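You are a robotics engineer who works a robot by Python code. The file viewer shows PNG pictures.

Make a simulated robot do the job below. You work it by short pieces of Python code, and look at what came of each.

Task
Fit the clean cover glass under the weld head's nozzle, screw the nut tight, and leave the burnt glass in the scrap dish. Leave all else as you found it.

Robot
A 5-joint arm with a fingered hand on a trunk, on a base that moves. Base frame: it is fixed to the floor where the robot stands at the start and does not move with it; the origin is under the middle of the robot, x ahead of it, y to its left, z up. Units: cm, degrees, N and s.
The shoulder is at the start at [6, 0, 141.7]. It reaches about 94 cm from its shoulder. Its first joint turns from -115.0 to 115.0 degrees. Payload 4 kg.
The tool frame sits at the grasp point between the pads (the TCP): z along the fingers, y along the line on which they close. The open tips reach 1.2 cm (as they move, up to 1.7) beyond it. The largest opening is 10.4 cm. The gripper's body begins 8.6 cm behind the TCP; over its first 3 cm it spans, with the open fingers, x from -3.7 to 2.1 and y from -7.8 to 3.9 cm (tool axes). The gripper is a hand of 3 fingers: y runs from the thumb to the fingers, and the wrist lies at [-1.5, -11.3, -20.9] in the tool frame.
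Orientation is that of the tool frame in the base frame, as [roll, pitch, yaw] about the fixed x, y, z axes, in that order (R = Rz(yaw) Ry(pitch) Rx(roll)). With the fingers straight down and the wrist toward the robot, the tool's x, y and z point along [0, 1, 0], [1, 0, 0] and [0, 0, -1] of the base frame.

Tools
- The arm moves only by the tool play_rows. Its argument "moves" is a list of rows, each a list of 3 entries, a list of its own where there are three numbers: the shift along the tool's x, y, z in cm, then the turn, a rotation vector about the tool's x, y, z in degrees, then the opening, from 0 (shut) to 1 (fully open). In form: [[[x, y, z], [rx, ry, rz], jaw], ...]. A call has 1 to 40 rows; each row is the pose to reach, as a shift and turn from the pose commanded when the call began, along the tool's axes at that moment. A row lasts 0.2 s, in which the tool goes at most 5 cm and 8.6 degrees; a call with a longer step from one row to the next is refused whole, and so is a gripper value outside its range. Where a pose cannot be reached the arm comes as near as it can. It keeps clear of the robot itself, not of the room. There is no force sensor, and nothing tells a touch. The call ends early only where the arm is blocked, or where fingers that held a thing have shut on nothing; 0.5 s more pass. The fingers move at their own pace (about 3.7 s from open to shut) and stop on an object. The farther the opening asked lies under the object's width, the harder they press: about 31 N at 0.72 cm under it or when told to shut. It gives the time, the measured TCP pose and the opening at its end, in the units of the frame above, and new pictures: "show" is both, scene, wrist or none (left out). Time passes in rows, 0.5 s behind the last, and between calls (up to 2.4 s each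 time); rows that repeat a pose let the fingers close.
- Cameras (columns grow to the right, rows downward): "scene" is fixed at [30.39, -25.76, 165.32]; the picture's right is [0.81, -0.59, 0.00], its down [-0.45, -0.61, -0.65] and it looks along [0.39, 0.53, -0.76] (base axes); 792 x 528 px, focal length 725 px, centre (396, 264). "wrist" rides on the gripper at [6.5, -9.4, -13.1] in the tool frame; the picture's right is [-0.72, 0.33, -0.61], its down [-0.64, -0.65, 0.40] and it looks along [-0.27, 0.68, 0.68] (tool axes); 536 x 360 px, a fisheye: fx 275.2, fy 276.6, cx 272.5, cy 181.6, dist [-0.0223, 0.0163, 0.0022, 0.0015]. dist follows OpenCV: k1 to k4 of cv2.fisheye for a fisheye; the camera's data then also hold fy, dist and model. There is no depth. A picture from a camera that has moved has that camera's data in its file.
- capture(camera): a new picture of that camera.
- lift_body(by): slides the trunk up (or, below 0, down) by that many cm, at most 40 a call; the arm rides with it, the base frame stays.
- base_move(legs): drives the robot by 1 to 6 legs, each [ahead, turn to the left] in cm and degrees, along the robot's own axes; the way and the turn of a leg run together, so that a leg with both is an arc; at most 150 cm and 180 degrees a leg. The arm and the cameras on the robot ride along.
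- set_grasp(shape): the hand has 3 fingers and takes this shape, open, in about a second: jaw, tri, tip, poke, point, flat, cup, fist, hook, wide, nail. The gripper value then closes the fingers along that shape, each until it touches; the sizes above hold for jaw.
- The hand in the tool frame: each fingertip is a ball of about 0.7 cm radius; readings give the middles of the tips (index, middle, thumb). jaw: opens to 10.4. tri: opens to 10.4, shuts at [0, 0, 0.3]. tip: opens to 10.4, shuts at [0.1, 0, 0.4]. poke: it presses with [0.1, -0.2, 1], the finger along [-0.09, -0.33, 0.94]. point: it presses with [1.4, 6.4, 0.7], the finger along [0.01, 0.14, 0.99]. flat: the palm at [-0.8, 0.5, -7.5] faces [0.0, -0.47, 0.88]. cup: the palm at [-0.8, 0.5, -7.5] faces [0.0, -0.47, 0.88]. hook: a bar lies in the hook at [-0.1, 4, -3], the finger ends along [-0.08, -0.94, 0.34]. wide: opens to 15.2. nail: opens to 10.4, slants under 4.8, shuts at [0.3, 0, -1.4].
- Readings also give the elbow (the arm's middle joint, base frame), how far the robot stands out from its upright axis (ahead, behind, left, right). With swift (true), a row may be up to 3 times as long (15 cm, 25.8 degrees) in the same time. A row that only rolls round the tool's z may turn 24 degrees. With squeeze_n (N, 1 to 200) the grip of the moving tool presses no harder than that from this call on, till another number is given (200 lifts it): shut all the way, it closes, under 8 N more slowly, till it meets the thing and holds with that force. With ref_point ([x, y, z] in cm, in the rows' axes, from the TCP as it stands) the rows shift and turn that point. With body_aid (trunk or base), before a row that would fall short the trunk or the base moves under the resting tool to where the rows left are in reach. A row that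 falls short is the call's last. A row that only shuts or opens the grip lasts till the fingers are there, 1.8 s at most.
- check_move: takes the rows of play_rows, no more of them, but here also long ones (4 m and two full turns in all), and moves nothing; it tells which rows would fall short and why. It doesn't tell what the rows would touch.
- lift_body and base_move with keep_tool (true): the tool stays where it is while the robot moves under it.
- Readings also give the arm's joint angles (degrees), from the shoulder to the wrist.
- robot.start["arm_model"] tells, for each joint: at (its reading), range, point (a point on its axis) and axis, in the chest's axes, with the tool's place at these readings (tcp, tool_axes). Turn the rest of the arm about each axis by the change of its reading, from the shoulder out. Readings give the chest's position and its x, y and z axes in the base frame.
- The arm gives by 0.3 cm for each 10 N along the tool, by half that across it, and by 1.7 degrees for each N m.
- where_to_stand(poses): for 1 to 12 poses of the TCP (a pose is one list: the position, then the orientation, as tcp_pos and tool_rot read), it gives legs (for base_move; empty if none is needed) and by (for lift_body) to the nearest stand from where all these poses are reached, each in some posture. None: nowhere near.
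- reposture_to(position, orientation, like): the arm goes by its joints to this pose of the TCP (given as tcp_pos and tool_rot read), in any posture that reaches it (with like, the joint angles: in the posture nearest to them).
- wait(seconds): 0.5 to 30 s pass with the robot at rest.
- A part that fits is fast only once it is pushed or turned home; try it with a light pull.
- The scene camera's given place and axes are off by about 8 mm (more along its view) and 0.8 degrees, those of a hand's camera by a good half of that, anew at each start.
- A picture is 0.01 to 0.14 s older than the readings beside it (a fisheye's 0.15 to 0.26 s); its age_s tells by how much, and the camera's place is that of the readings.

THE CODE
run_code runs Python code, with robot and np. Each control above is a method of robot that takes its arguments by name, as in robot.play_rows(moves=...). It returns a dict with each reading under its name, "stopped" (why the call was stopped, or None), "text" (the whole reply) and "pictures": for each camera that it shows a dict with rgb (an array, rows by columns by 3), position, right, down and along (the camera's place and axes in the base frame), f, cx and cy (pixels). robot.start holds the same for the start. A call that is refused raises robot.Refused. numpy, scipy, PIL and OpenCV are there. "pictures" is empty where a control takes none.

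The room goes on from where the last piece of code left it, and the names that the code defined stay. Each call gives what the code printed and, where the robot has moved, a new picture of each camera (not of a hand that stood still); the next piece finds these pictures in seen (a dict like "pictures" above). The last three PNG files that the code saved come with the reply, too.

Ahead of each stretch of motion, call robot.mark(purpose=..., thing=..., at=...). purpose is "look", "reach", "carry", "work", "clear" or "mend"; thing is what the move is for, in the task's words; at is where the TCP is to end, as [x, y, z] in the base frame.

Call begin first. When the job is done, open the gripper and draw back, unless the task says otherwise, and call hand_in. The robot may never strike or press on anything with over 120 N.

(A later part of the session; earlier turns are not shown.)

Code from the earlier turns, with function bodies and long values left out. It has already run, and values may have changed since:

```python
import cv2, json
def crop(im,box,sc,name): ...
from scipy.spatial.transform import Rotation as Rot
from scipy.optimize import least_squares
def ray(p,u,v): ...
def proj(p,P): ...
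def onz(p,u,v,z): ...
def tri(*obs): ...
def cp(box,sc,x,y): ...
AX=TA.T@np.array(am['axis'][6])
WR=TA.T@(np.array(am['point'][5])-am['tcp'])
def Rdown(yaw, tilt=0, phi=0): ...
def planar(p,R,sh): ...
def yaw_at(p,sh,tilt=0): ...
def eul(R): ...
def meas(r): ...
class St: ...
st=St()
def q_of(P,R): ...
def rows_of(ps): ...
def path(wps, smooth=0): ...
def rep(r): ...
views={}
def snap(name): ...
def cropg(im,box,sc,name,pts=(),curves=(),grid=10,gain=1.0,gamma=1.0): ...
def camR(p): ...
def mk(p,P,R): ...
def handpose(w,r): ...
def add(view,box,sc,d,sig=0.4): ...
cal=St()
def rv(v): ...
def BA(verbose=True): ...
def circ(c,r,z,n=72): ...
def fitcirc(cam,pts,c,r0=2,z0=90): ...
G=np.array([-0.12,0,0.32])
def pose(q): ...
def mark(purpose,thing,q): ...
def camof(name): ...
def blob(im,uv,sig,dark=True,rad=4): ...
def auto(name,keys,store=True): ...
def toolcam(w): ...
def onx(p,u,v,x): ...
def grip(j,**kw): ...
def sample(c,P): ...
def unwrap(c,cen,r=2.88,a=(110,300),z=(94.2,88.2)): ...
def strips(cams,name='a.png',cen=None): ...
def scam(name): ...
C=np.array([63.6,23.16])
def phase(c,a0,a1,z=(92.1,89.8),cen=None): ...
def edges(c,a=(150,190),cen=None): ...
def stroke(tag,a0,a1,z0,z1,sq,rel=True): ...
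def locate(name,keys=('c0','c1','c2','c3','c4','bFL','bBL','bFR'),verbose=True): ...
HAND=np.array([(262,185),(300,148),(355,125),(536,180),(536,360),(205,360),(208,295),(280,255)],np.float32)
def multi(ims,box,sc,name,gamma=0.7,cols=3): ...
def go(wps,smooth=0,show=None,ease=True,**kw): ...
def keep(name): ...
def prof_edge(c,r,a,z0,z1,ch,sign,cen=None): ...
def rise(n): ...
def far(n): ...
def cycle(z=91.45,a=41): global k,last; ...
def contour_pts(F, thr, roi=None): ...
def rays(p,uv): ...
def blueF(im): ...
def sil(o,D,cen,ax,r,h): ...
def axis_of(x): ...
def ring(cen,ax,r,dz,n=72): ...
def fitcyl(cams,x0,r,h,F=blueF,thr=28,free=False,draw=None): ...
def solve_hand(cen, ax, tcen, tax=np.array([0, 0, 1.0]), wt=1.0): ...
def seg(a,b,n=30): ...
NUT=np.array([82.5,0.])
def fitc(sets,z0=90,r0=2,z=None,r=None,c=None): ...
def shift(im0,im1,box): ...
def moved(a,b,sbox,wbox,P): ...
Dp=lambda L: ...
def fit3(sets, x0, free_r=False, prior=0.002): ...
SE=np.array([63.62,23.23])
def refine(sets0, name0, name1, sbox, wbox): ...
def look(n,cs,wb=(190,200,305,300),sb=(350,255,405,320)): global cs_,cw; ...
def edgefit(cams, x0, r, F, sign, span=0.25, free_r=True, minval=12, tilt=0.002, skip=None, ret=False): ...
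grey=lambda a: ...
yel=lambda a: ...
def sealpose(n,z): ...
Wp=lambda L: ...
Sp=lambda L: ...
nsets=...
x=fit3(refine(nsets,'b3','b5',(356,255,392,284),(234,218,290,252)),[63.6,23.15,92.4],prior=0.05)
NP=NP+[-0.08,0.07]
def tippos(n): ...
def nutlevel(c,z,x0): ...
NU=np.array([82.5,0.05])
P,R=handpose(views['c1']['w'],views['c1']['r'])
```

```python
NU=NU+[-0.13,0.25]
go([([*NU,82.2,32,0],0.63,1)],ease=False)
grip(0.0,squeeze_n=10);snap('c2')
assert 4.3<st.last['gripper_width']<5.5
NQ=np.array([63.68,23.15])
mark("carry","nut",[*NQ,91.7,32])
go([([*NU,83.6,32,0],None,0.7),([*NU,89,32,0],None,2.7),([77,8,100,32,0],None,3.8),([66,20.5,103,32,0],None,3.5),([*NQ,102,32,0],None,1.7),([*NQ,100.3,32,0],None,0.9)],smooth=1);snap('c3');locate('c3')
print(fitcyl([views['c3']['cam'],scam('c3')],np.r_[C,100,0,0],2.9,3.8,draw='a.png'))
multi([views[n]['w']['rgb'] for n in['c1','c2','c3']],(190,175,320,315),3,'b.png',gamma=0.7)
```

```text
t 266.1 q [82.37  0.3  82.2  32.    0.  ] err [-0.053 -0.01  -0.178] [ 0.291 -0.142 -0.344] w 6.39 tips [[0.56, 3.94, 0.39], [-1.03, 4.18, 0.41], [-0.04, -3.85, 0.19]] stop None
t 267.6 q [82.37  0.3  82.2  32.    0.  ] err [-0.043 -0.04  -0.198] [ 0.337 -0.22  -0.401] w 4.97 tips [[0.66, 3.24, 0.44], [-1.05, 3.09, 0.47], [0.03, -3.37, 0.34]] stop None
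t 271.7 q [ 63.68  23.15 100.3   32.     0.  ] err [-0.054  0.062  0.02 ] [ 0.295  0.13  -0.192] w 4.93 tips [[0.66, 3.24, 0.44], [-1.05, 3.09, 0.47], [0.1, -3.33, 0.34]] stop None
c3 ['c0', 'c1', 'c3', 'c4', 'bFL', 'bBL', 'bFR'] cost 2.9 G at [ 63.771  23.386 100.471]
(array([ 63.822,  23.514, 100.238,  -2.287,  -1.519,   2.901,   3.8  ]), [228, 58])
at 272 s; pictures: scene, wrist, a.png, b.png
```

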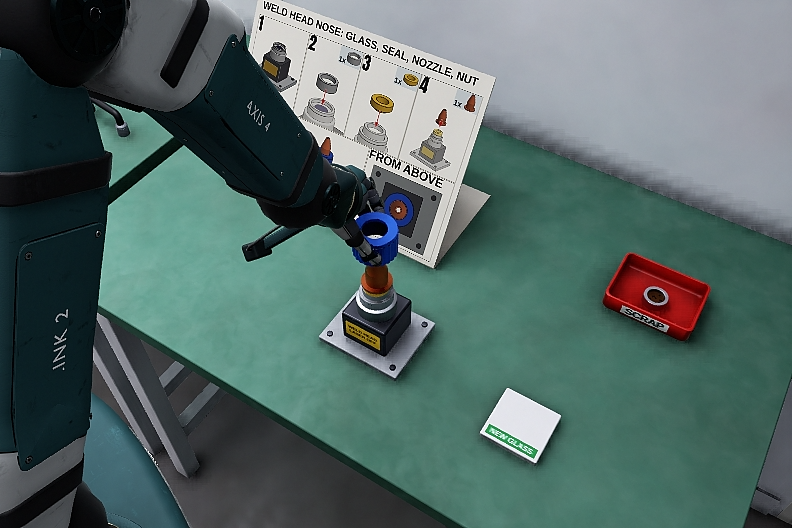

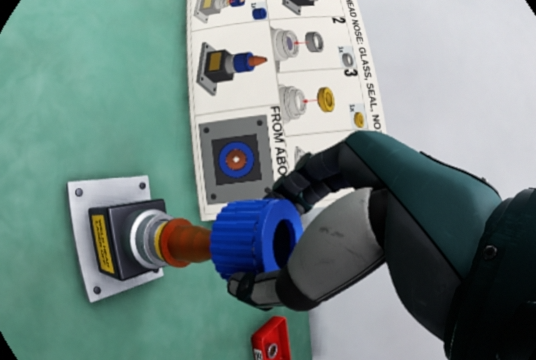

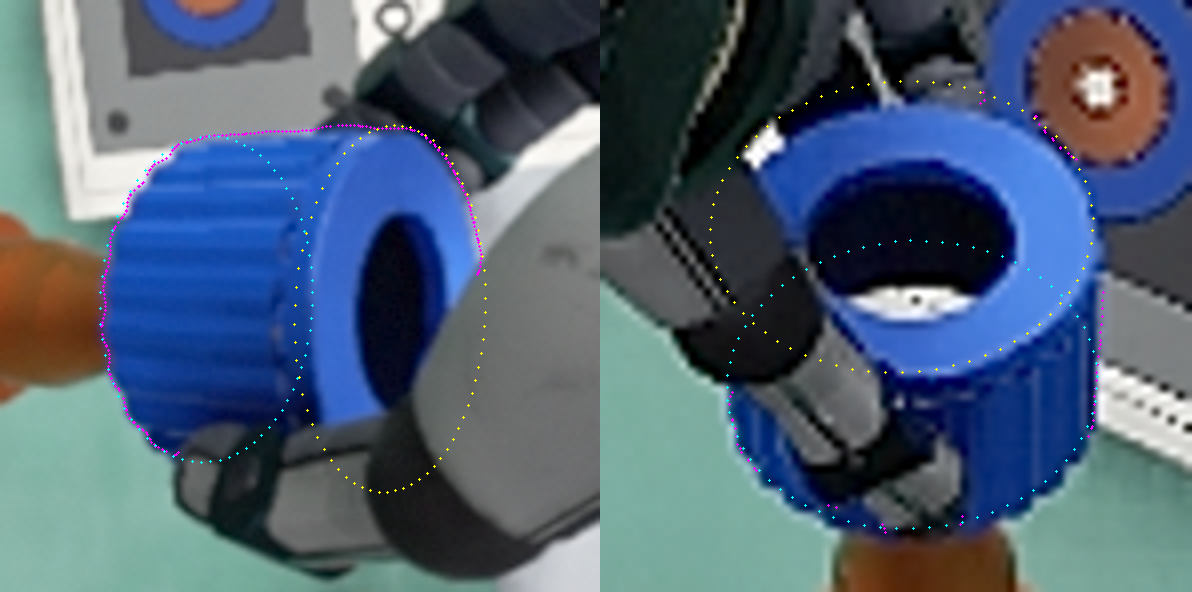

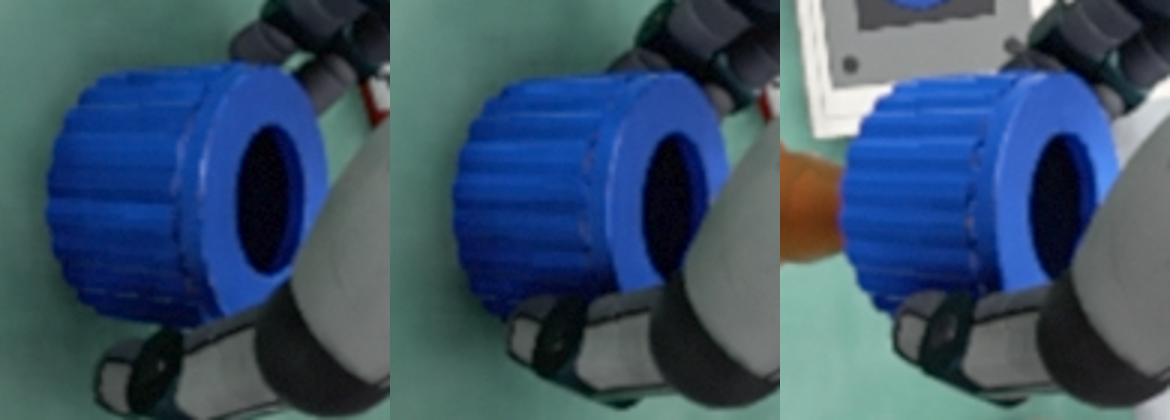

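```python
def locate(name,keys=('c0','c1','c2','c3','c4','bFL','bBL','bFR'),verbose=True):
    v=views[name];P,R=handpose(v['w'],v['r']);Wc=P+R@WR
    def H(x):
        R2=rv(x[3:6])@R@rv(AX*x[6]);P2=P+x[:3]+R@(WR-rv(AX*x[6])@WR);return P2,R2
    def cam(x):
        P2,R2=H(x);return mk(v['w'],P2+R2@cal.cP,R2@cal.cR)
    x=np.zeros(7)
    for tol in (6,1.5):
        c=cam(x);ob=[]
        for k_ in keys:
            d=np.linalg.norm(cal.X[k_]-c['position']);pr=proj(c,cal.X[k_])
            if cv2.pointPolygonTest(HAND,tuple(map(float,pr)),False)>0: continue
            uv,sc=blob(c['rgb'],pr,0.42*275/d/1.414,k_!='c0',rad=4)
            if uv is not None and sc>30 and np.linalg.norm(uv-pr)<tol: ob.append((k_,uv))
        f=lambda x:np.concatenate([(proj(cam(x),cal.X[k_])-uv)/(0.25 if k_[0]=='c' else 0.4) for k_,uv in ob]+[x/[.1,.1,.1,.15,.15,.15,.7]])
        o=least_squares(f,np.zeros(7),loss='soft_l1');x=o.x
    v['cam']=cam(o.x);v['H']=H(o.x);v['ob']=ob
    if verbose: print(name,len(ob),'x',o.x.round(2),'cost',round(o.cost,1),'G at',v['H'][0]+v['H'][1]@G)
    return v['cam']
def nutfit(n,z,draw=None):
    x,cnt=fitcyl([views[n]['cam'],scam(n)],np.r_[C,z,0,0],2.9,3.8,draw=draw);print('   nut',x[:5],cnt);return x
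for n in ['g','na','nb','pb','u4e','u8e','u9r','u9e','u10r']: locate(n);nutfit(n,91.3)
locate('x');nutfit('x',94.3)
locate('c3');nutfit('c3',100,'a.png')
print(edgefit([views['c3']['cam'],scam('c3')],[63.7,23.2,102.05],1.55,lambda a:a[...,2],1,minval=50,span=0.4))
```

```text
g 7 x [-0.02 -0.01  0.02  0.04 -0.05  0.03 -0.18] cost 2.3 G at [63.706 23.229 91.675]
   nut [63.629 23.27  91.068 -0.69  -1.833] [212, 85]
na 7 x [ 0.15 -0.09  0.04 -0.12  0.08 -0.18  1.48] cost 6.0 G at [63.665 23.275 91.557]
   nut [63.658 23.261 91.056 -1.144 -2.233] [194, 124]
nb 7 x [ 0.04  0.    0.11  0.02 -0.1  -0.02 -0.18] cost 2.6 G at [63.636 23.271 91.613]
   nut [63.653 23.288 91.146 -1.255 -1.398] [210, 89]
pb 7 x [ 0.01  0.03  0.04  0.02 -0.06  0.   -0.13] cost 2.3 G at [63.75  23.216 92.018]
   nut [63.63  23.25  91.195 -0.505 -1.137] [220, 111]
u4e 7 x [ 0.02  0.09  0.05  0.05 -0.1   0.01 -0.11] cost 3.1 G at [63.501 23.274 91.905]
   nut [63.62  23.271 91.435 -0.981 -1.325] [200, 92]
u8e 5 x [ 0.07 -0.01  0.   -0.04  0.08 -0.05  0.94] cost 2.9 G at [63.505 23.286 91.869]
   nut [63.68  23.306 91.429 -0.471 -2.069] [192, 104]
u9r 6 x [ 0.1   0.05  0.05  0.06 -0.03  0.04 -0.2 ] cost 1.4 G at [63.717 23.188 92.04 ]
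   nut [63.659 23.291 91.508  0.205 -1.124] [217, 90]
u9e 6 x [-0.02  0.17 -0.08  0.04  0.02  0.06  0.24] cost 2.1 G at [63.649 23.277 92.078]
   nut [63.53  23.358 91.761 -5.897  1.876] [202, 87]
u10r 6 x [ 0.01 -0.01 -0.    0.07  0.01  0.08 -0.19] cost 1.9 G at [63.739 23.186 92.057]
   nut [63.706 23.388 91.338  4.365  2.656] [185, 108]
x 7 x [ 0.02 -0.04 -0.15 -0.03 -0.   -0.02 -0.16] cost 2.0 G at [63.874 23.124 94.41 ]
   nut [63.79  23.321 94.287 -2.391  2.101] [223, 130]
c3 7 x [ 0.03  0.17  0.08  0.1  -0.05  0.07 -0.11] cost 2.0 G at [ 63.767  23.378 100.455]
   nut [ 63.812  23.504 100.225  -2.35   -1.54 ] [228, 69]
[ 63.76   23.283 102.14    0.789   1.697   0.037   0.099]
at 272 s; pictures: a.png
```

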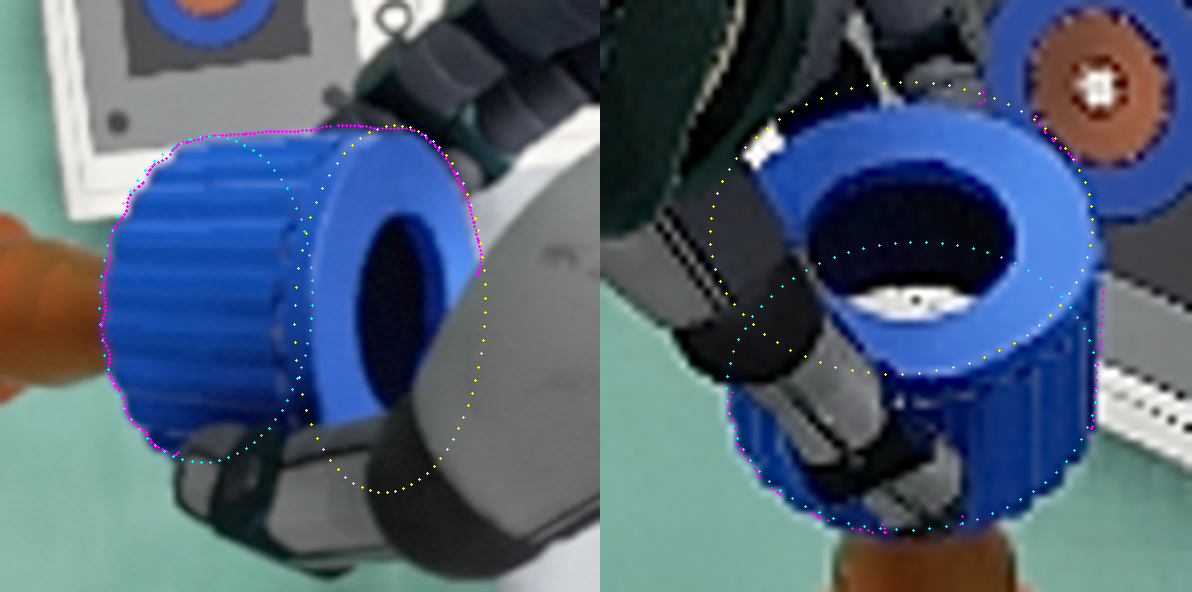

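```python
NQ=NQ+[-0.06,-0.07]
go([([*NQ,94.9,32,0],None,1.1)]);snap('c4');locate('c4');x=nutfit('c4',94.7,'a.png')
c=views['c4']['cam']
cropg(c['rgb'],(140,175,320,310),6,'b.png',gamma=0.7,curves=[proj(c,k_)[::2] for k_ in(circ(SE,2.3,90.13),circ((63.59,23.22),2.8,88.57),circ((63.68,23.12),2.04,92.35))])
```

```text
t 273.1 q [63.62 23.08 94.9  32.    0.  ] err [ 0.056 -0.018  0.07 ] [ 0.24   0.041 -0.249] w 4.93 tips [[0.66, 3.24, 0.44], [-1.05, 3.09, 0.47], [0.1, -3.33, 0.34]] stop None
c4 7 x [-0.01  0.15  0.26  0.09 -0.06  0.06 -0.15] cost 3.6 G at [63.704 23.155 95.183]
   nut [63.648 23.231 95.037 -0.389 -1.373] [235, 64]
at 273 s; pictures: scene, wrist, a.png, b.png
```

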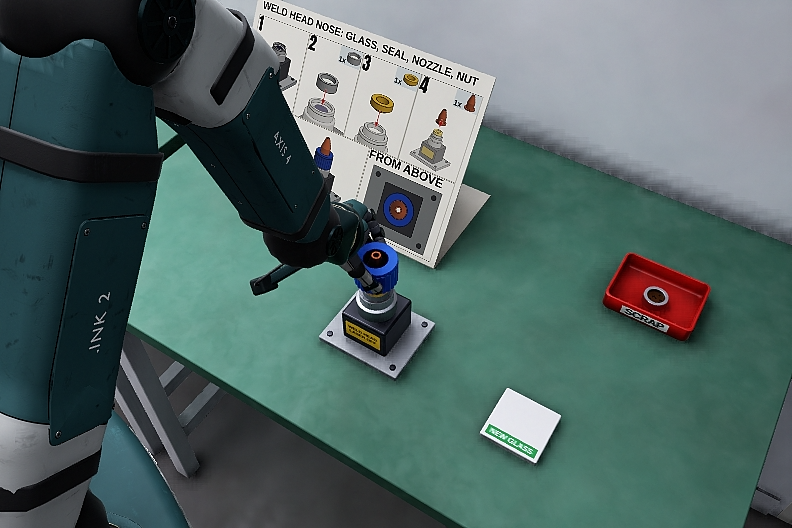

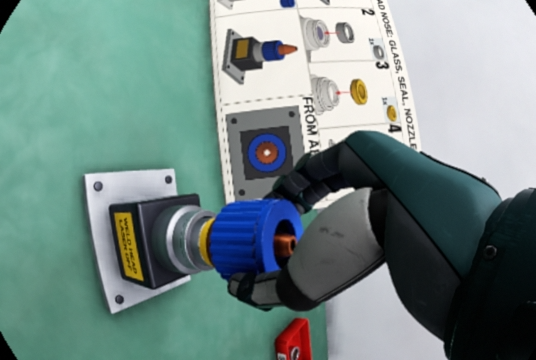

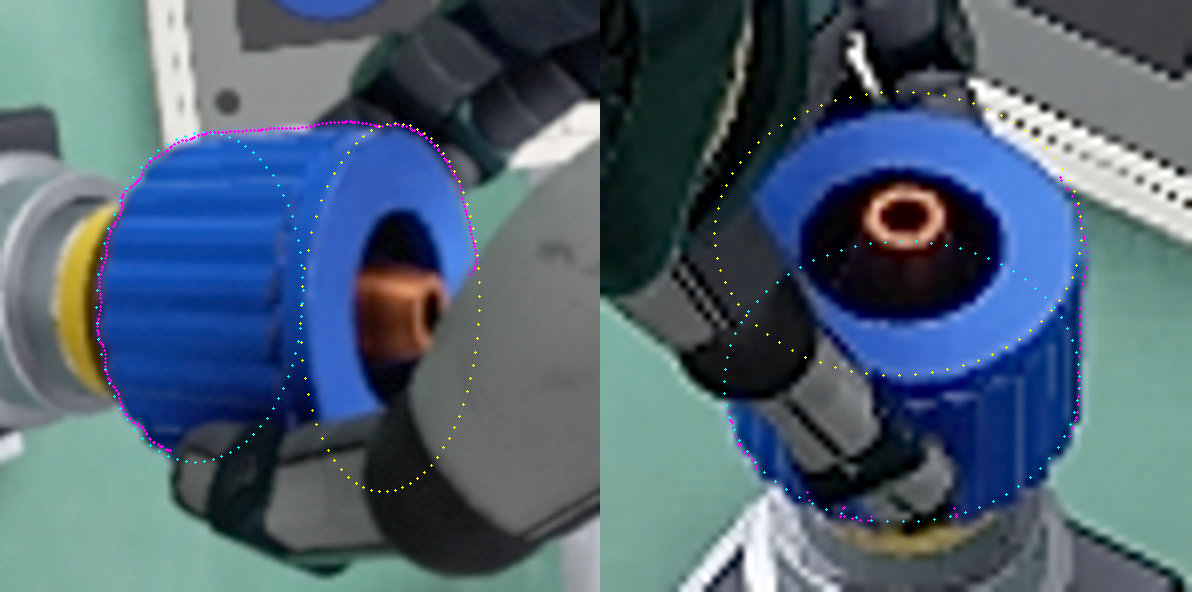

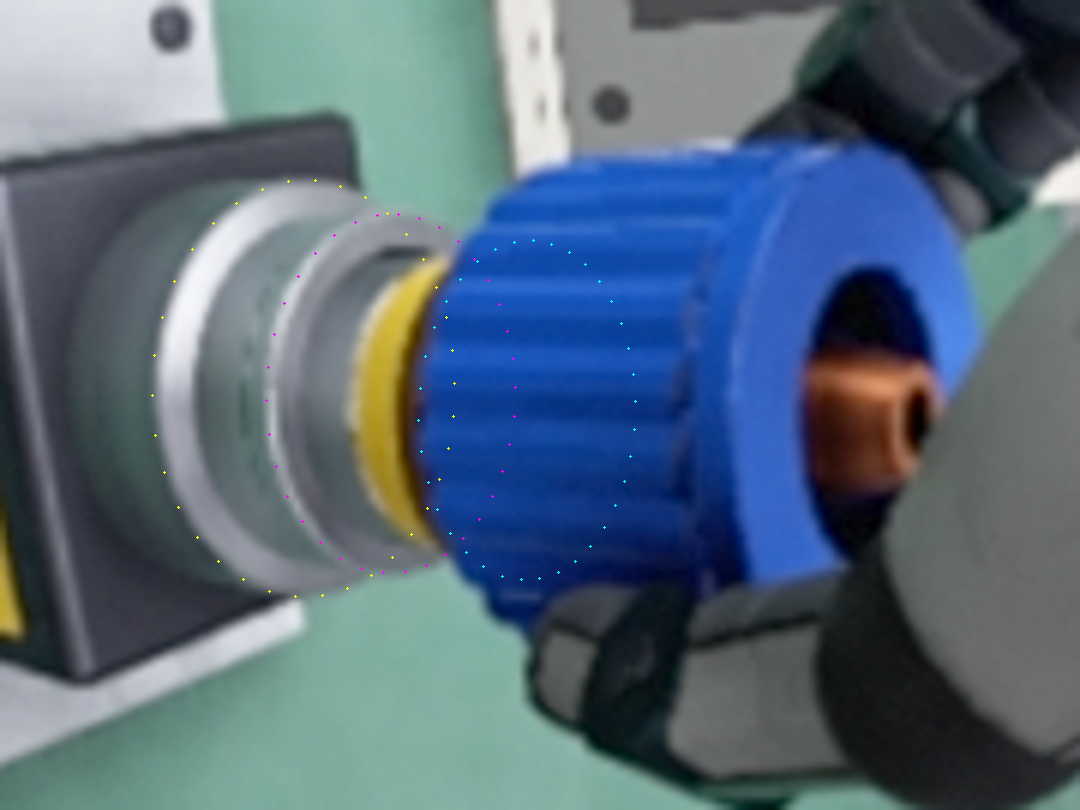

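```python
cw=views['c4']['cam'];cs_=scam('c4')
cropg(cw['rgb'],(200,190,310,290),10,'a.png',gamma=0.7)
cropg(cs_['rgb'],(350,236,406,300),16,'b.png',gamma=0.7)
nutfit('u9r',91.5,'c.png');
```

```text
nut [63.66  23.291 91.508  0.201 -1.122] [217, 90]
at 273 s; pictures: a.png, b.png, c.png
```

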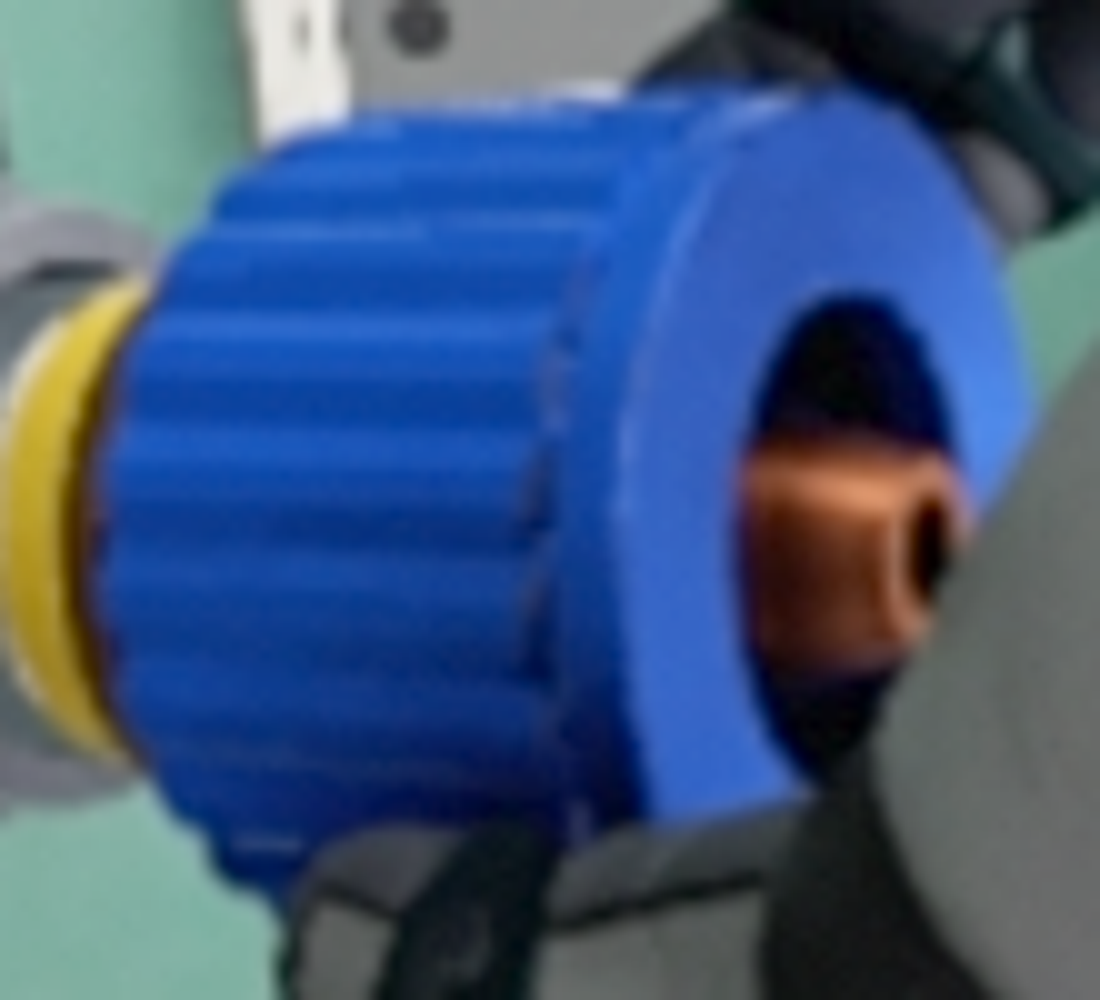

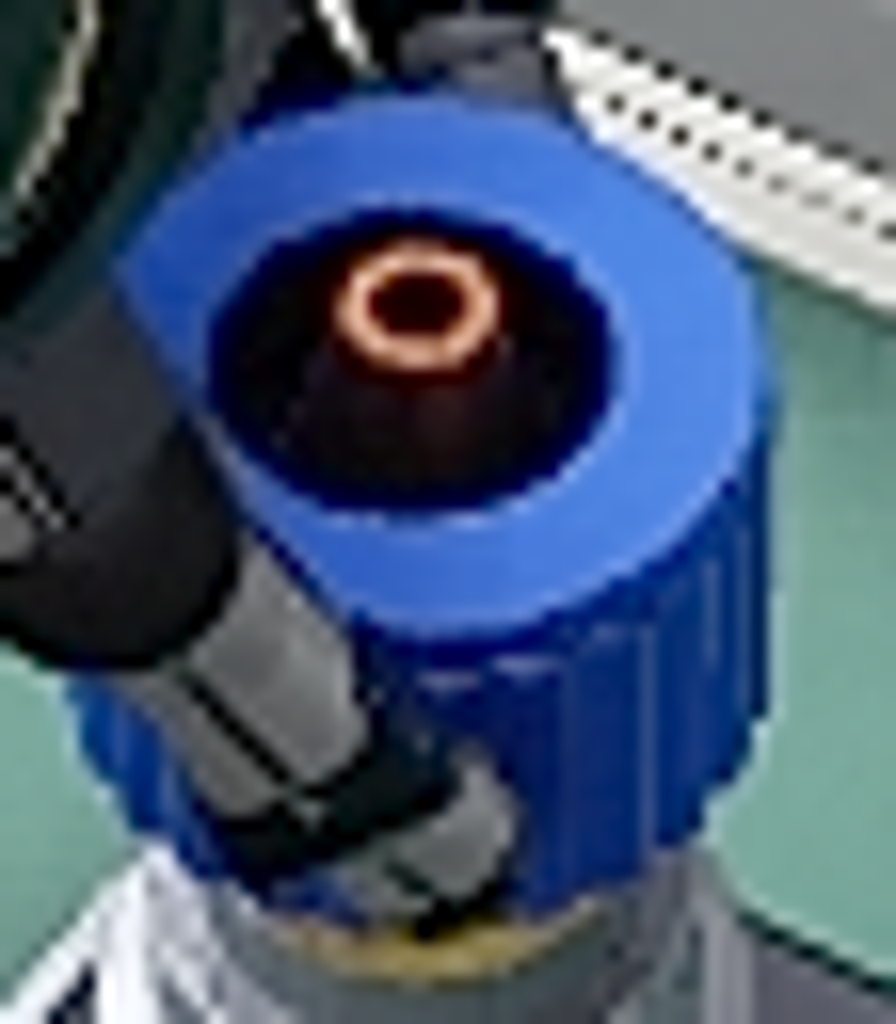

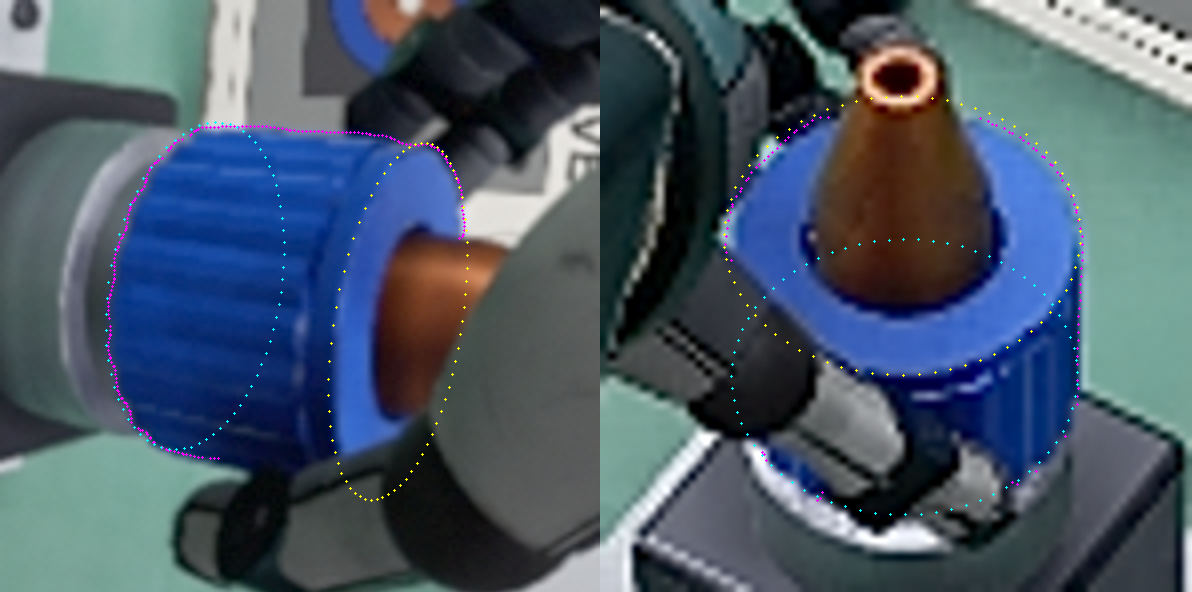

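```python
Wp=lambda L:[cp((200,190),10,*p) for p in L];Sp=lambda L:[cp((350,236),16,*p) for p in L]
tw=np.array(Wp([(930,548)])[0]);ts=np.array(Sp([(418,307)])[0]);TP=onz(cs_,*ts,97.4);print(tri((cw,*tw),(cs_,*ts)),TP)
dw=proj(cw,TP)-tw;print(dw)
hs=[(cw,np.array(Wp([(855,290),(805,312),(765,380),(740,480),(738,580),(752,700),(790,778),(955,450),(935,365),(900,308)]))+dw,1.58,0),
(cs_,Sp([(410,200),(300,228),(222,300),(203,375),(245,455),(330,505),(420,518),(520,495),(595,435),(620,360),(590,285),(510,222)]),1.58,0),
(cw,np.array(Wp([(840,88),(760,110),(695,200),(645,330),(618,480),(620,650),(648,810),(1030,400),(1005,270),(965,175),(910,112)]))+dw,2.78,0),
(cs_,Sp([(410,90),(280,120),(150,210),(370,632),(480,635),(600,595),(710,505),(760,390),(750,270),(680,180),(560,112)]),2.78,0)]
for ss in(hs,hs[:2],hs[2:]): print(fit3(ss,[63.6,23.1,96.8],True))
```

```text
(array([63.709, 23.119, 97.355]), [0.06, 0.06]) [63.655 23.018 97.4  ]
[-0.511  2.178]
[63.509 22.951 96.982  0.771 -0.154  0.061  0.065]
[63.511 22.941 96.984  2.611  0.297  0.082  0.031]
[63.452 22.962 97.018  1.109  0.181  0.101  0.083]
at 273 s; pictures: none, as the robot has not moved
```

```python
NQ=NQ+[0.06,0.06]
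def tip(n): return blob(views[n]['s']['rgb'],proj(cal.S,cal.X['tip']),1.8,rad=4)[0]
go([([*NQ,92.45,32,0],None,0.45)]);snap('c5');locate('c5');x=nutfit('c5',92.4,'a.png');print(tip('c4'),tip('c5'))
```

```text
t 274.7 q [63.68 23.14 92.45 32.    0.  ] err [ 0.116 -0.028  0.08 ] [ 0.242  0.045 -0.281] w 4.91 tips [[0.66, 3.24, 0.44], [-1.05, 3.09, 0.47], [-0.02, -3.34, 0.3]] stop None
c5 7 x [ 0.    0.13  0.09  0.09 -0.05  0.06 -0.12] cost 2.1 G at [63.828 23.229 92.593]
   nut [63.771 23.298 92.436 -0.868 -0.836] [205, 71]
[375.697 254.58 ] [375.841 254.418]
at 275 s; pictures: scene, wrist, a.png
```

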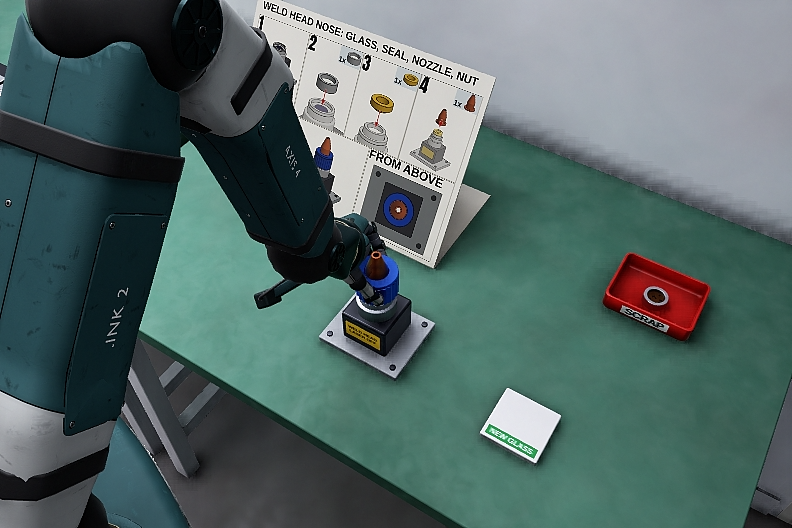

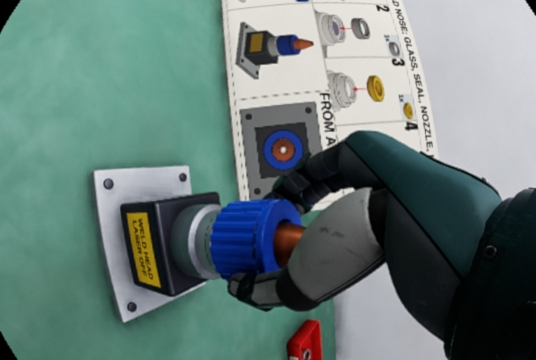

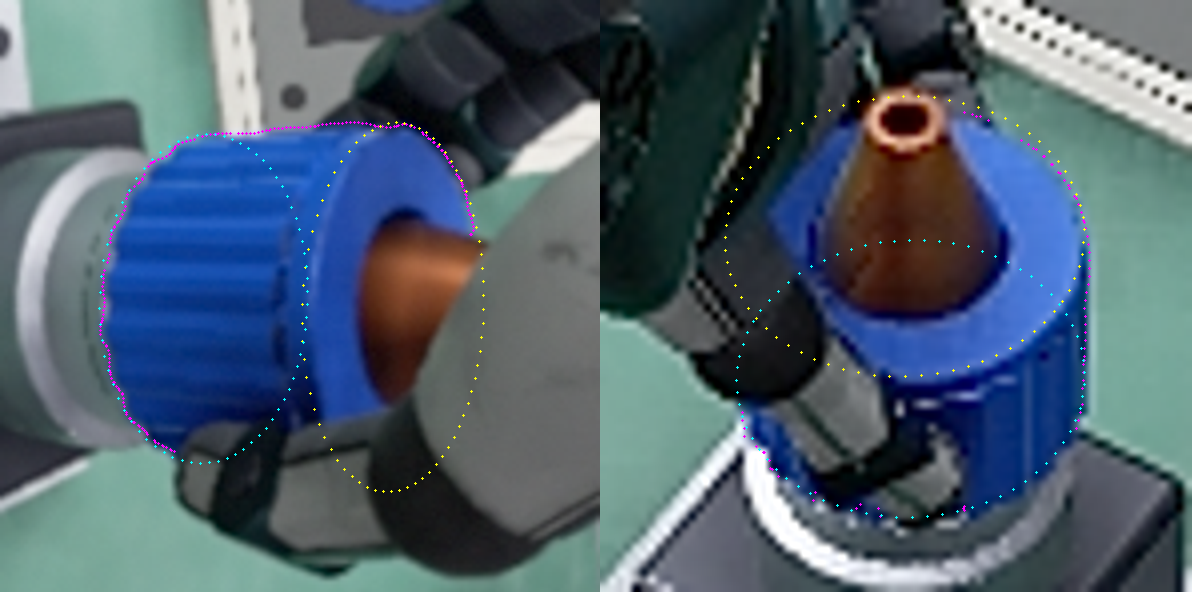

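```python
NQ=NQ+[-0.1,-0.02]
go([([*NQ,92.25,32,0],None,0.3),([*NQ,91.4,32,0],None,0.3)]);snap('c6');locate('c6');x=nutfit('c6',91.5,'a.png');print(tip('c6'),rise('c6'),rise('u9r'),phase(views['c6']['cam'],135,200))
```

```text
t 275.9 q [63.58 23.12 91.4  32.    0.  ] err [0.007 0.092 0.18 ] [ 0.162  0.088 -0.153] w 4.91 tips [[0.66, 3.24, 0.44], [-1.05, 3.09, 0.47], [-0.02, -3.34, 0.3]] stop None
c6 6 x [ 0.06  0.04 -0.02  0.08 -0.03  0.05 -0.03] cost 1.7 G at [63.654 23.254 91.557]
   nut [63.599 23.263 91.574 -0.619 -0.8  ] [203, 79]
[374.797 254.322] (np.float64(1.017), np.float64(93.393), np.float64(93.434)) (np.float64(1.028), np.float64(93.374), np.float64(93.436)) (11.3, 10.6)
at 276 s; pictures: scene, wrist, a.png
```

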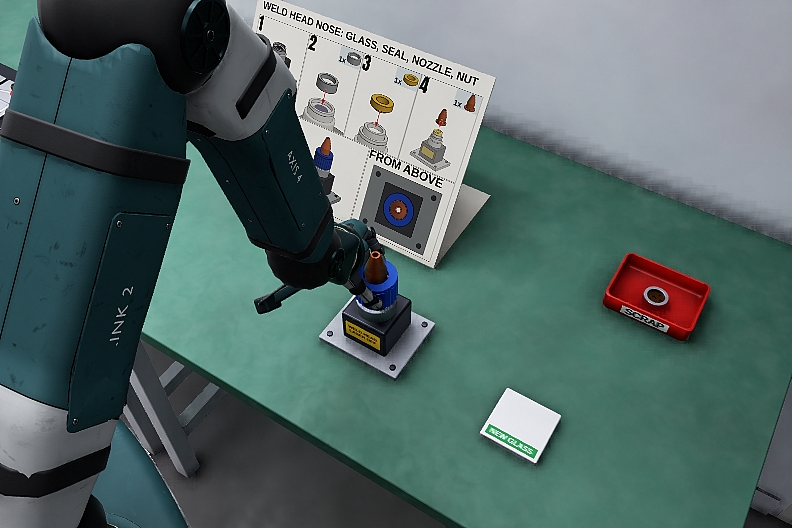

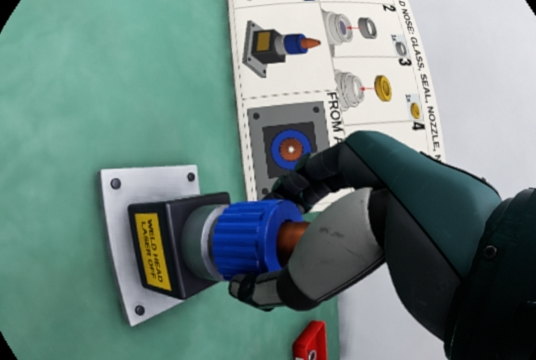

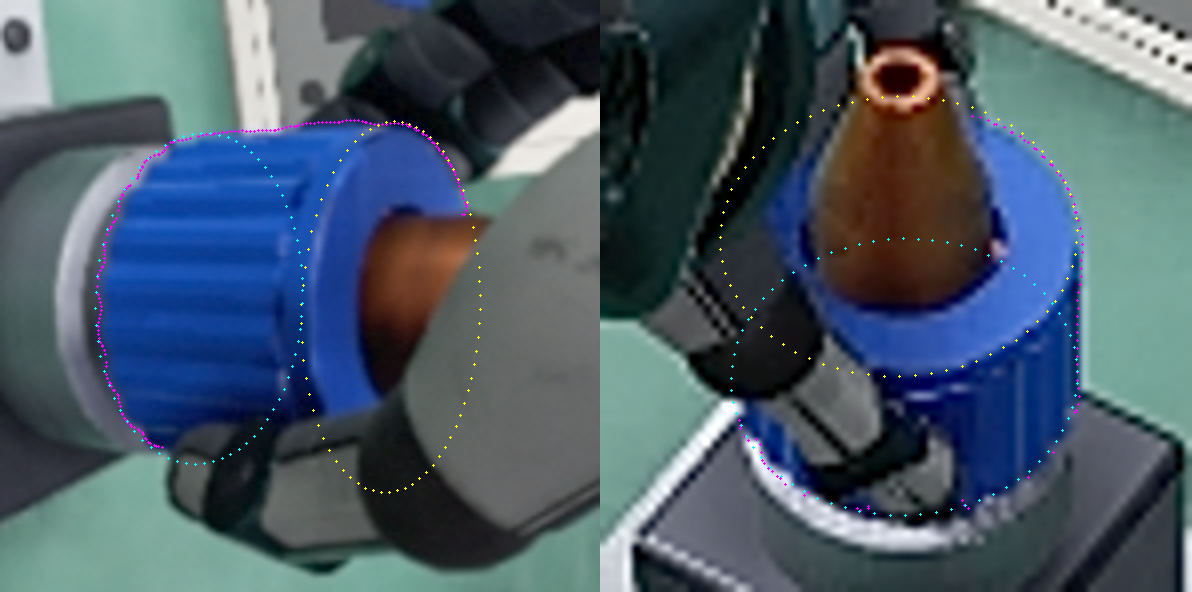

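```python
mark("work","nut",[*C,91.1,-41])
go([([*NQ,91.28,31,0],None,0.3,2),([*NQ,91.15,20,0],None,0.3,4)]);snap('d1');locate('d1');x=nutfit('d1',91.5,'a.png');print(rise('d1'),phase(views['d1']['cam'],135,195))
```

```text
t 277.5 q [63.58 23.12 91.15 20.    0.  ] err [-0.049 -0.075  0.18 ] [ 0.1   -0.175 -0.045] w 4.9 tips [[0.66, 3.24, 0.44], [-1.05, 3.09, 0.47], [0.1, -3.4, 0.34]] stop None
d1 7 x [ 0.01  0.11 -0.02  0.03  0.03  0.06 -0.13] cost 2.0 G at [63.685 23.121 91.408]
   nut [63.624 23.252 91.496 -0.737 -0.518] [204, 93]
(np.float64(0.995), np.float64(93.394), np.float64(93.429)) (0.3, 9.3)
at 277 s; pictures: scene, wrist, a.png
```

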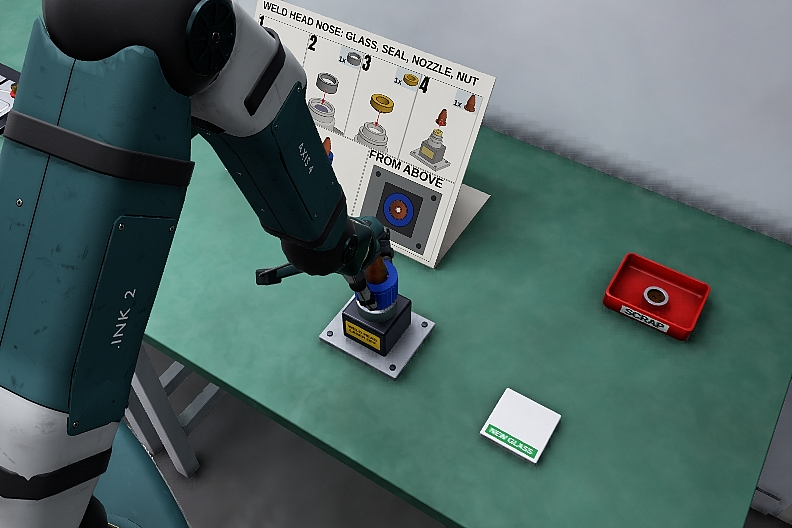

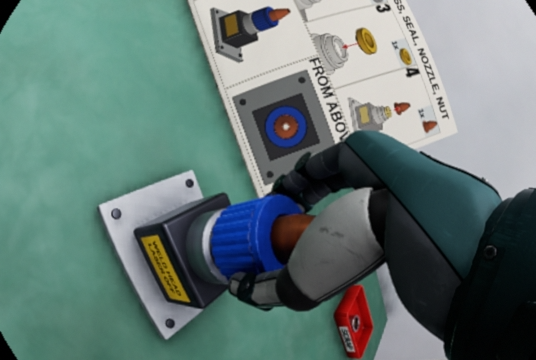

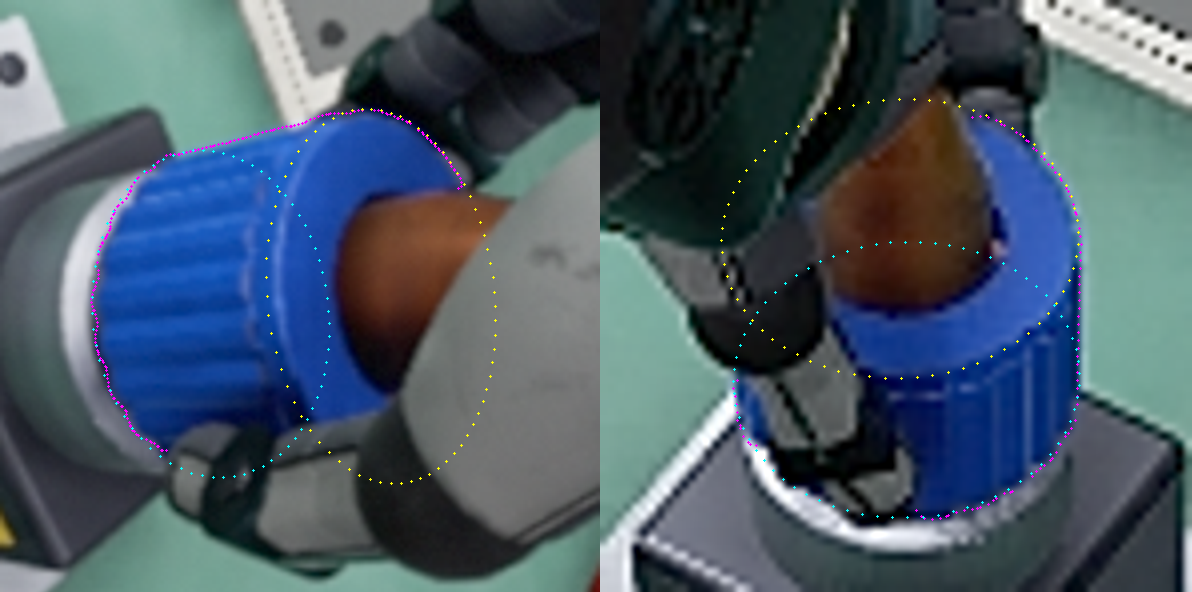

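```python
go([([*C,90.95,-41,0],None,2,8)]);snap('d2');locate('d2')
hist=[]
def back(tag,z):
    grip(0.64)
    go([([*C,z,41,0],None,2,8.2)]);snap(tag);locate(tag,verbose=False)
    hist.append((tag,rise(tag),phase(views[tag]['cam'],135,205),tip(tag)));print('>>',hist[-1])
def cw_stroke(tag,z,sq):
    grip(0.0,squeeze_n=sq)
    go([([*C,z-0.1,-41,0],None,2,8)]);snap(tag);locate(tag,verbose=False)
back('e1',91.45);cw_stroke('f1',91.45,12);back('e2',91.42)
```

```text
t 280.6 q [ 63.6   23.16  90.95 -41.     0.  ] err [ 0.074 -0.019  0.021] [ 0.007 -0.085 -0.085] w 4.92 tips [[0.6, 3.12, 0.38], [-1.04, 3.11, 0.28], [0.07, -3.35, 0.26]] stop None
d2 6 x [-0.07  0.07 -0.11 -0.04  0.07  0.02 -1.08] cost 2.5 G at [63.63  23.096 90.95 ]
t 281.5 q [ 63.6   23.16  90.95 -41.     0.  ] err [0.064 0.091 0.061] [0.048 0.07  0.134] w 6.48 tips [[0.61, 3.97, 0.38], [-1.2, 4.03, 0.33], [0.02, -4.14, 0.29]] stop None
t 285.4 q [63.6  23.16 91.45 41.    0.  ] err [-0.06   0.101  0.066] [ 0.189  0.025 -0.112] w 6.51 tips [[0.56, 4.0, 0.27], [-1.16, 4.12, 0.26], [0.02, -4.14, 0.29]] stop None
>> ('e1', (np.float64(1.017), np.float64(93.386), np.float64(93.421)), (5.3, 8.2), array([375.011, 254.16 ]))
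t 286.8 q [63.6  23.16 91.45 41.    0.  ] err [-0.08   0.121  0.036] [ 0.228  0.118 -0.112] w 4.95 tips [[0.55, 3.12, 0.46], [-1.02, 3.11, 0.41], [0.02, -3.42, 0.33]] stop None
t 290.8 q [ 63.6   23.16  91.35 -41.     0.  ] err [ 0.104  0.001 -0.099] [-0.034 -0.241 -0.104] w 4.85 tips [[0.68, 3.04, 0.39], [-1.22, 2.97, 0.21], [0.02, -3.42, 0.33]] stop None
t 291.7 q [ 63.6   23.16  91.35 -41.     0.  ] err [0.084 0.001 0.031] [-0.013 -0.163 -0.045] w 6.79 tips [[0.57, 3.9, 0.41], [-1.2, 4.0, 0.34], [-0.04, -4.19, 0.23]] stop None
t 295.4 q [63.6  23.16 91.42 41.    0.  ] err [ 0.03  -0.099  0.036] [ 0.416 -0.071 -0.24 ] w 6.75 tips [[0.57, 4.06, 0.4], [-1.2, 4.0, 0.34], [-0.03, -4.11, 0.29]] stop None
>> ('e2', (np.float64(0.98), np.float64(93.351), np.float64(93.363)), (13.9, 8.8), array([374.984, 254.162]))
at 295 s; pictures: scene, wrist
```

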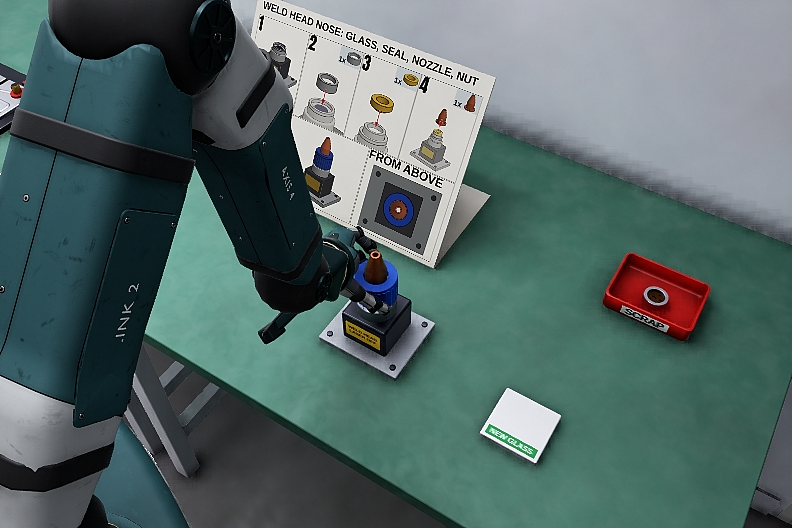

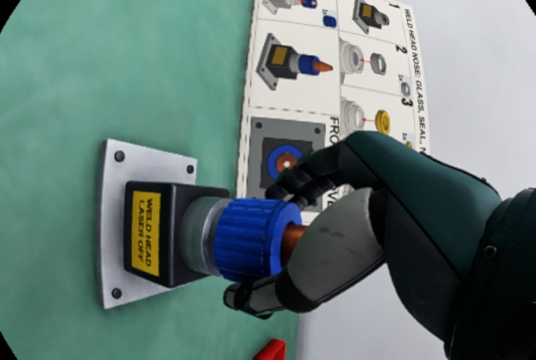

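```python
import io,contextlib
n_=2
def more(sq):
    global n_
    z=hist[-1][1][1]-1.93
    with contextlib.redirect_stdout(io.StringIO()):
        cw_stroke(f'f{n_}',st.q[2],sq);n_+=1;back(f'e{n_}',z-0.03)
    dph=(hist[-2][2][0]-hist[-1][2][0])%15;print(hist[-1],'dphase',round(dph,1),'w',views[f'f{n_-1}']['r']['gripper_width'])
    return hist[-2][1][1]-hist[-1][1][1]>0.012 and 2<dph<10
for _ in range(5):
    if not more(12): break
```

```text
('e3', (np.float64(0.942), np.float64(93.314), np.float64(93.339)), (9.2, 7.9), array([374.994, 254.159])) dphase 4.7 w 4.74
('e4', (np.float64(0.924), np.float64(93.264), np.float64(93.273)), (8.8, 8.8), array([375.056, 254.151])) dphase 0.4 w 4.81
at 316 s; pictures: scene, wrist
```

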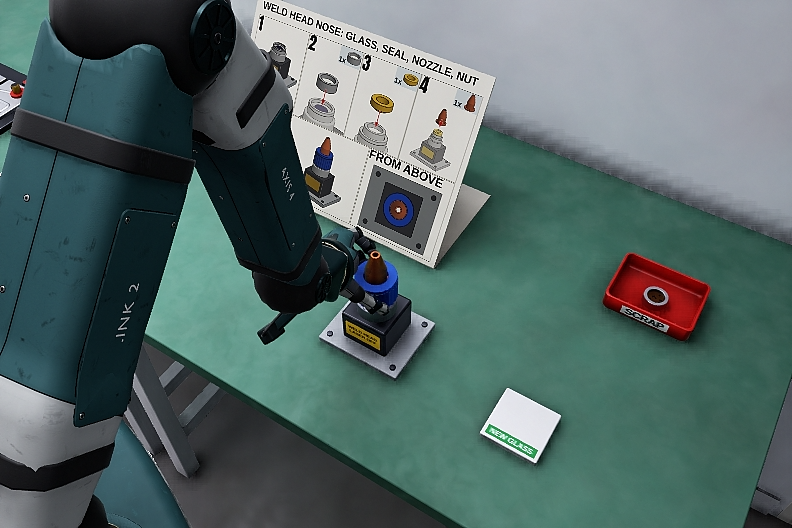

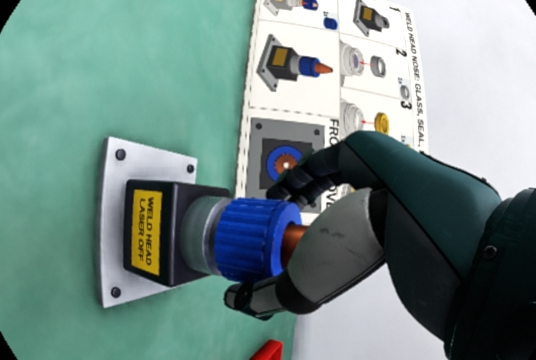

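```python
def more(sq):
    global n_
    z=hist[-1][1][1]-1.93
    with contextlib.redirect_stdout(io.StringIO()):
        cw_stroke(f'f{n_}',st.q[2],sq);n_+=1;back(f'e{n_}',z-0.03)
    dph=(hist[-2][2][0]-hist[-1][2][0])%15;print(hist[-1][0],np.array(hist[-1][1]),hist[-1][2:],'dphase',round(dph,1),'w',views[f'f{n_-1}']['r']['gripper_width'])
    return (np.array(hist[-2][1])-hist[-1][1])[:2].mean()>0.012
for _ in range(8):
    if not more(12) or hist[-1][1][1]<93.03: break
```

```text
e5 [ 0.879 93.237 93.251] ((7.5, 8.5), array([375.05 , 254.165])) dphase 1.3 w 4.85
e6 [ 0.857 93.219 93.216] ((7.7, 7.3), array([375.029, 254.162])) dphase 14.8 w 4.83
e7 [ 0.823 93.171 93.152] ((14.2, 8.7), array([375.054, 254.158])) dphase 8.5 w 4.83
e8 [ 0.786 93.134 93.137] ((9.4, 7.7), array([375.071, 254.154])) dphase 4.8 w 4.83
e9 [ 0.763 93.119 93.111] ((8.5, 6.5), array([375.07 , 254.174])) dphase 0.9 w 4.81
e10 [ 0.731 93.068 93.088] ((5.9, 6.8), array([375.068, 254.167])) dphase 2.6 w 4.85
e11 [ 0.699 93.051 93.03 ] ((6.8, 7.6), array([375.075, 254.174])) dphase 14.1 w 4.87
e12 [ 0.675 93.013 93.041] ((14.0, 9.1), array([375.081, 254.175])) dphase 7.8 w 4.79
at 398 s; pictures: scene, wrist
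```

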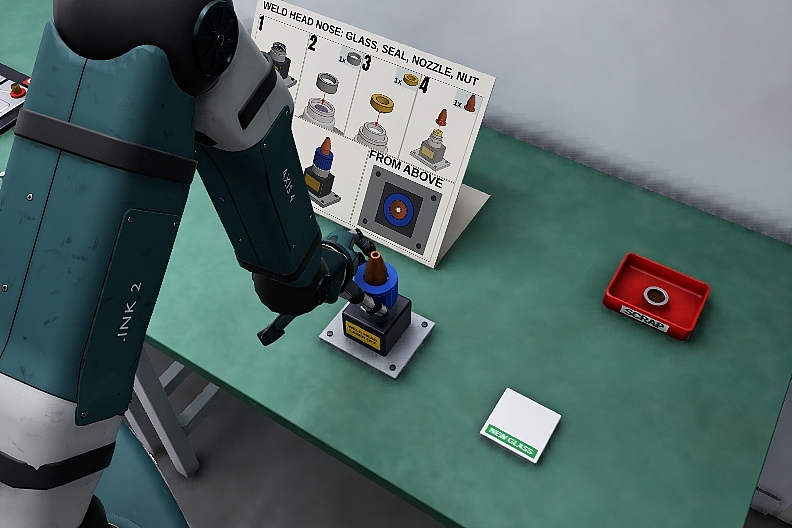

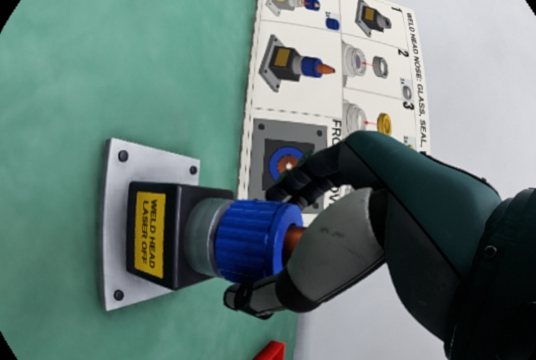

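```python
more(12)
def arange_(psi): return (int(np.interp(psi,[-41,0,41],[115,130,135])),int(np.interp(psi,[-41,0,41],[148,185,205])))
def firm(tag,stops,sq=200):
    with contextlib.redirect_stdout(io.StringIO()): grip(0.0,squeeze_n=sq)
    z=st.q[2]
    for i,psi in enumerate([st.q[3]]+stops):
        with contextlib.redirect_stdout(io.StringIO()):
            if i: go([([*C,z,psi,0],None,2,7)],ease=False)
            snap(f'{tag}{i}');locate(f'{tag}{i}')
        v=views[f'{tag}{i}'];P,R=meas(v['r'])
        print(psi,phase(v['cam'],*arange_(psi)),'far',round(far(f'{tag}{i}'),3),'err',P-st.P,Rot.from_matrix(v['H'][1]@st.R.T).as_rotvec(degrees=True),v['r']['fingertips'])
firm('g',[20,0,-20])
```

```text
e13 [ 0.639 92.975 93.004] ((10.0, 8.3), array([375.084, 254.183])) dphase 4.0 w 4.74
41.0 (10.0, 8.2) far 92.965 err [-0.1   -0.029 -0.027] [ 0.109 -0.072  0.011] [[0.62, 3.1, 0.4], [-1.05, 3.08, 0.4], [0.07, -3.2, 0.29]]
20 (7.4, 10.5) far 92.959 err [ 0.051 -0.165 -0.073] [-0.824 -0.874  1.29 ] [[0.62, 3.1, 0.4], [-1.06, 2.98, 0.28], [-0.13, -3.16, 0.28]]
0 (3.8, 11.0) far 92.908 err [ 0.013 -0.118 -0.173] [-0.375 -0.21   0.59 ] [[0.62, 3.1, 0.4], [-1.13, 2.88, 0.35], [-0.13, -3.16, 0.28]]
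-20 (2.8, 12.3) far 92.156 err [ 0.024  0.014 -0.103] [-0.817 -0.113  1.017] [[0.58, 2.95, 0.39], [-1.27, 2.99, 0.37], [-0.28, -3.25, 0.24]]
at 414 s; pictures: scene, wrist
```

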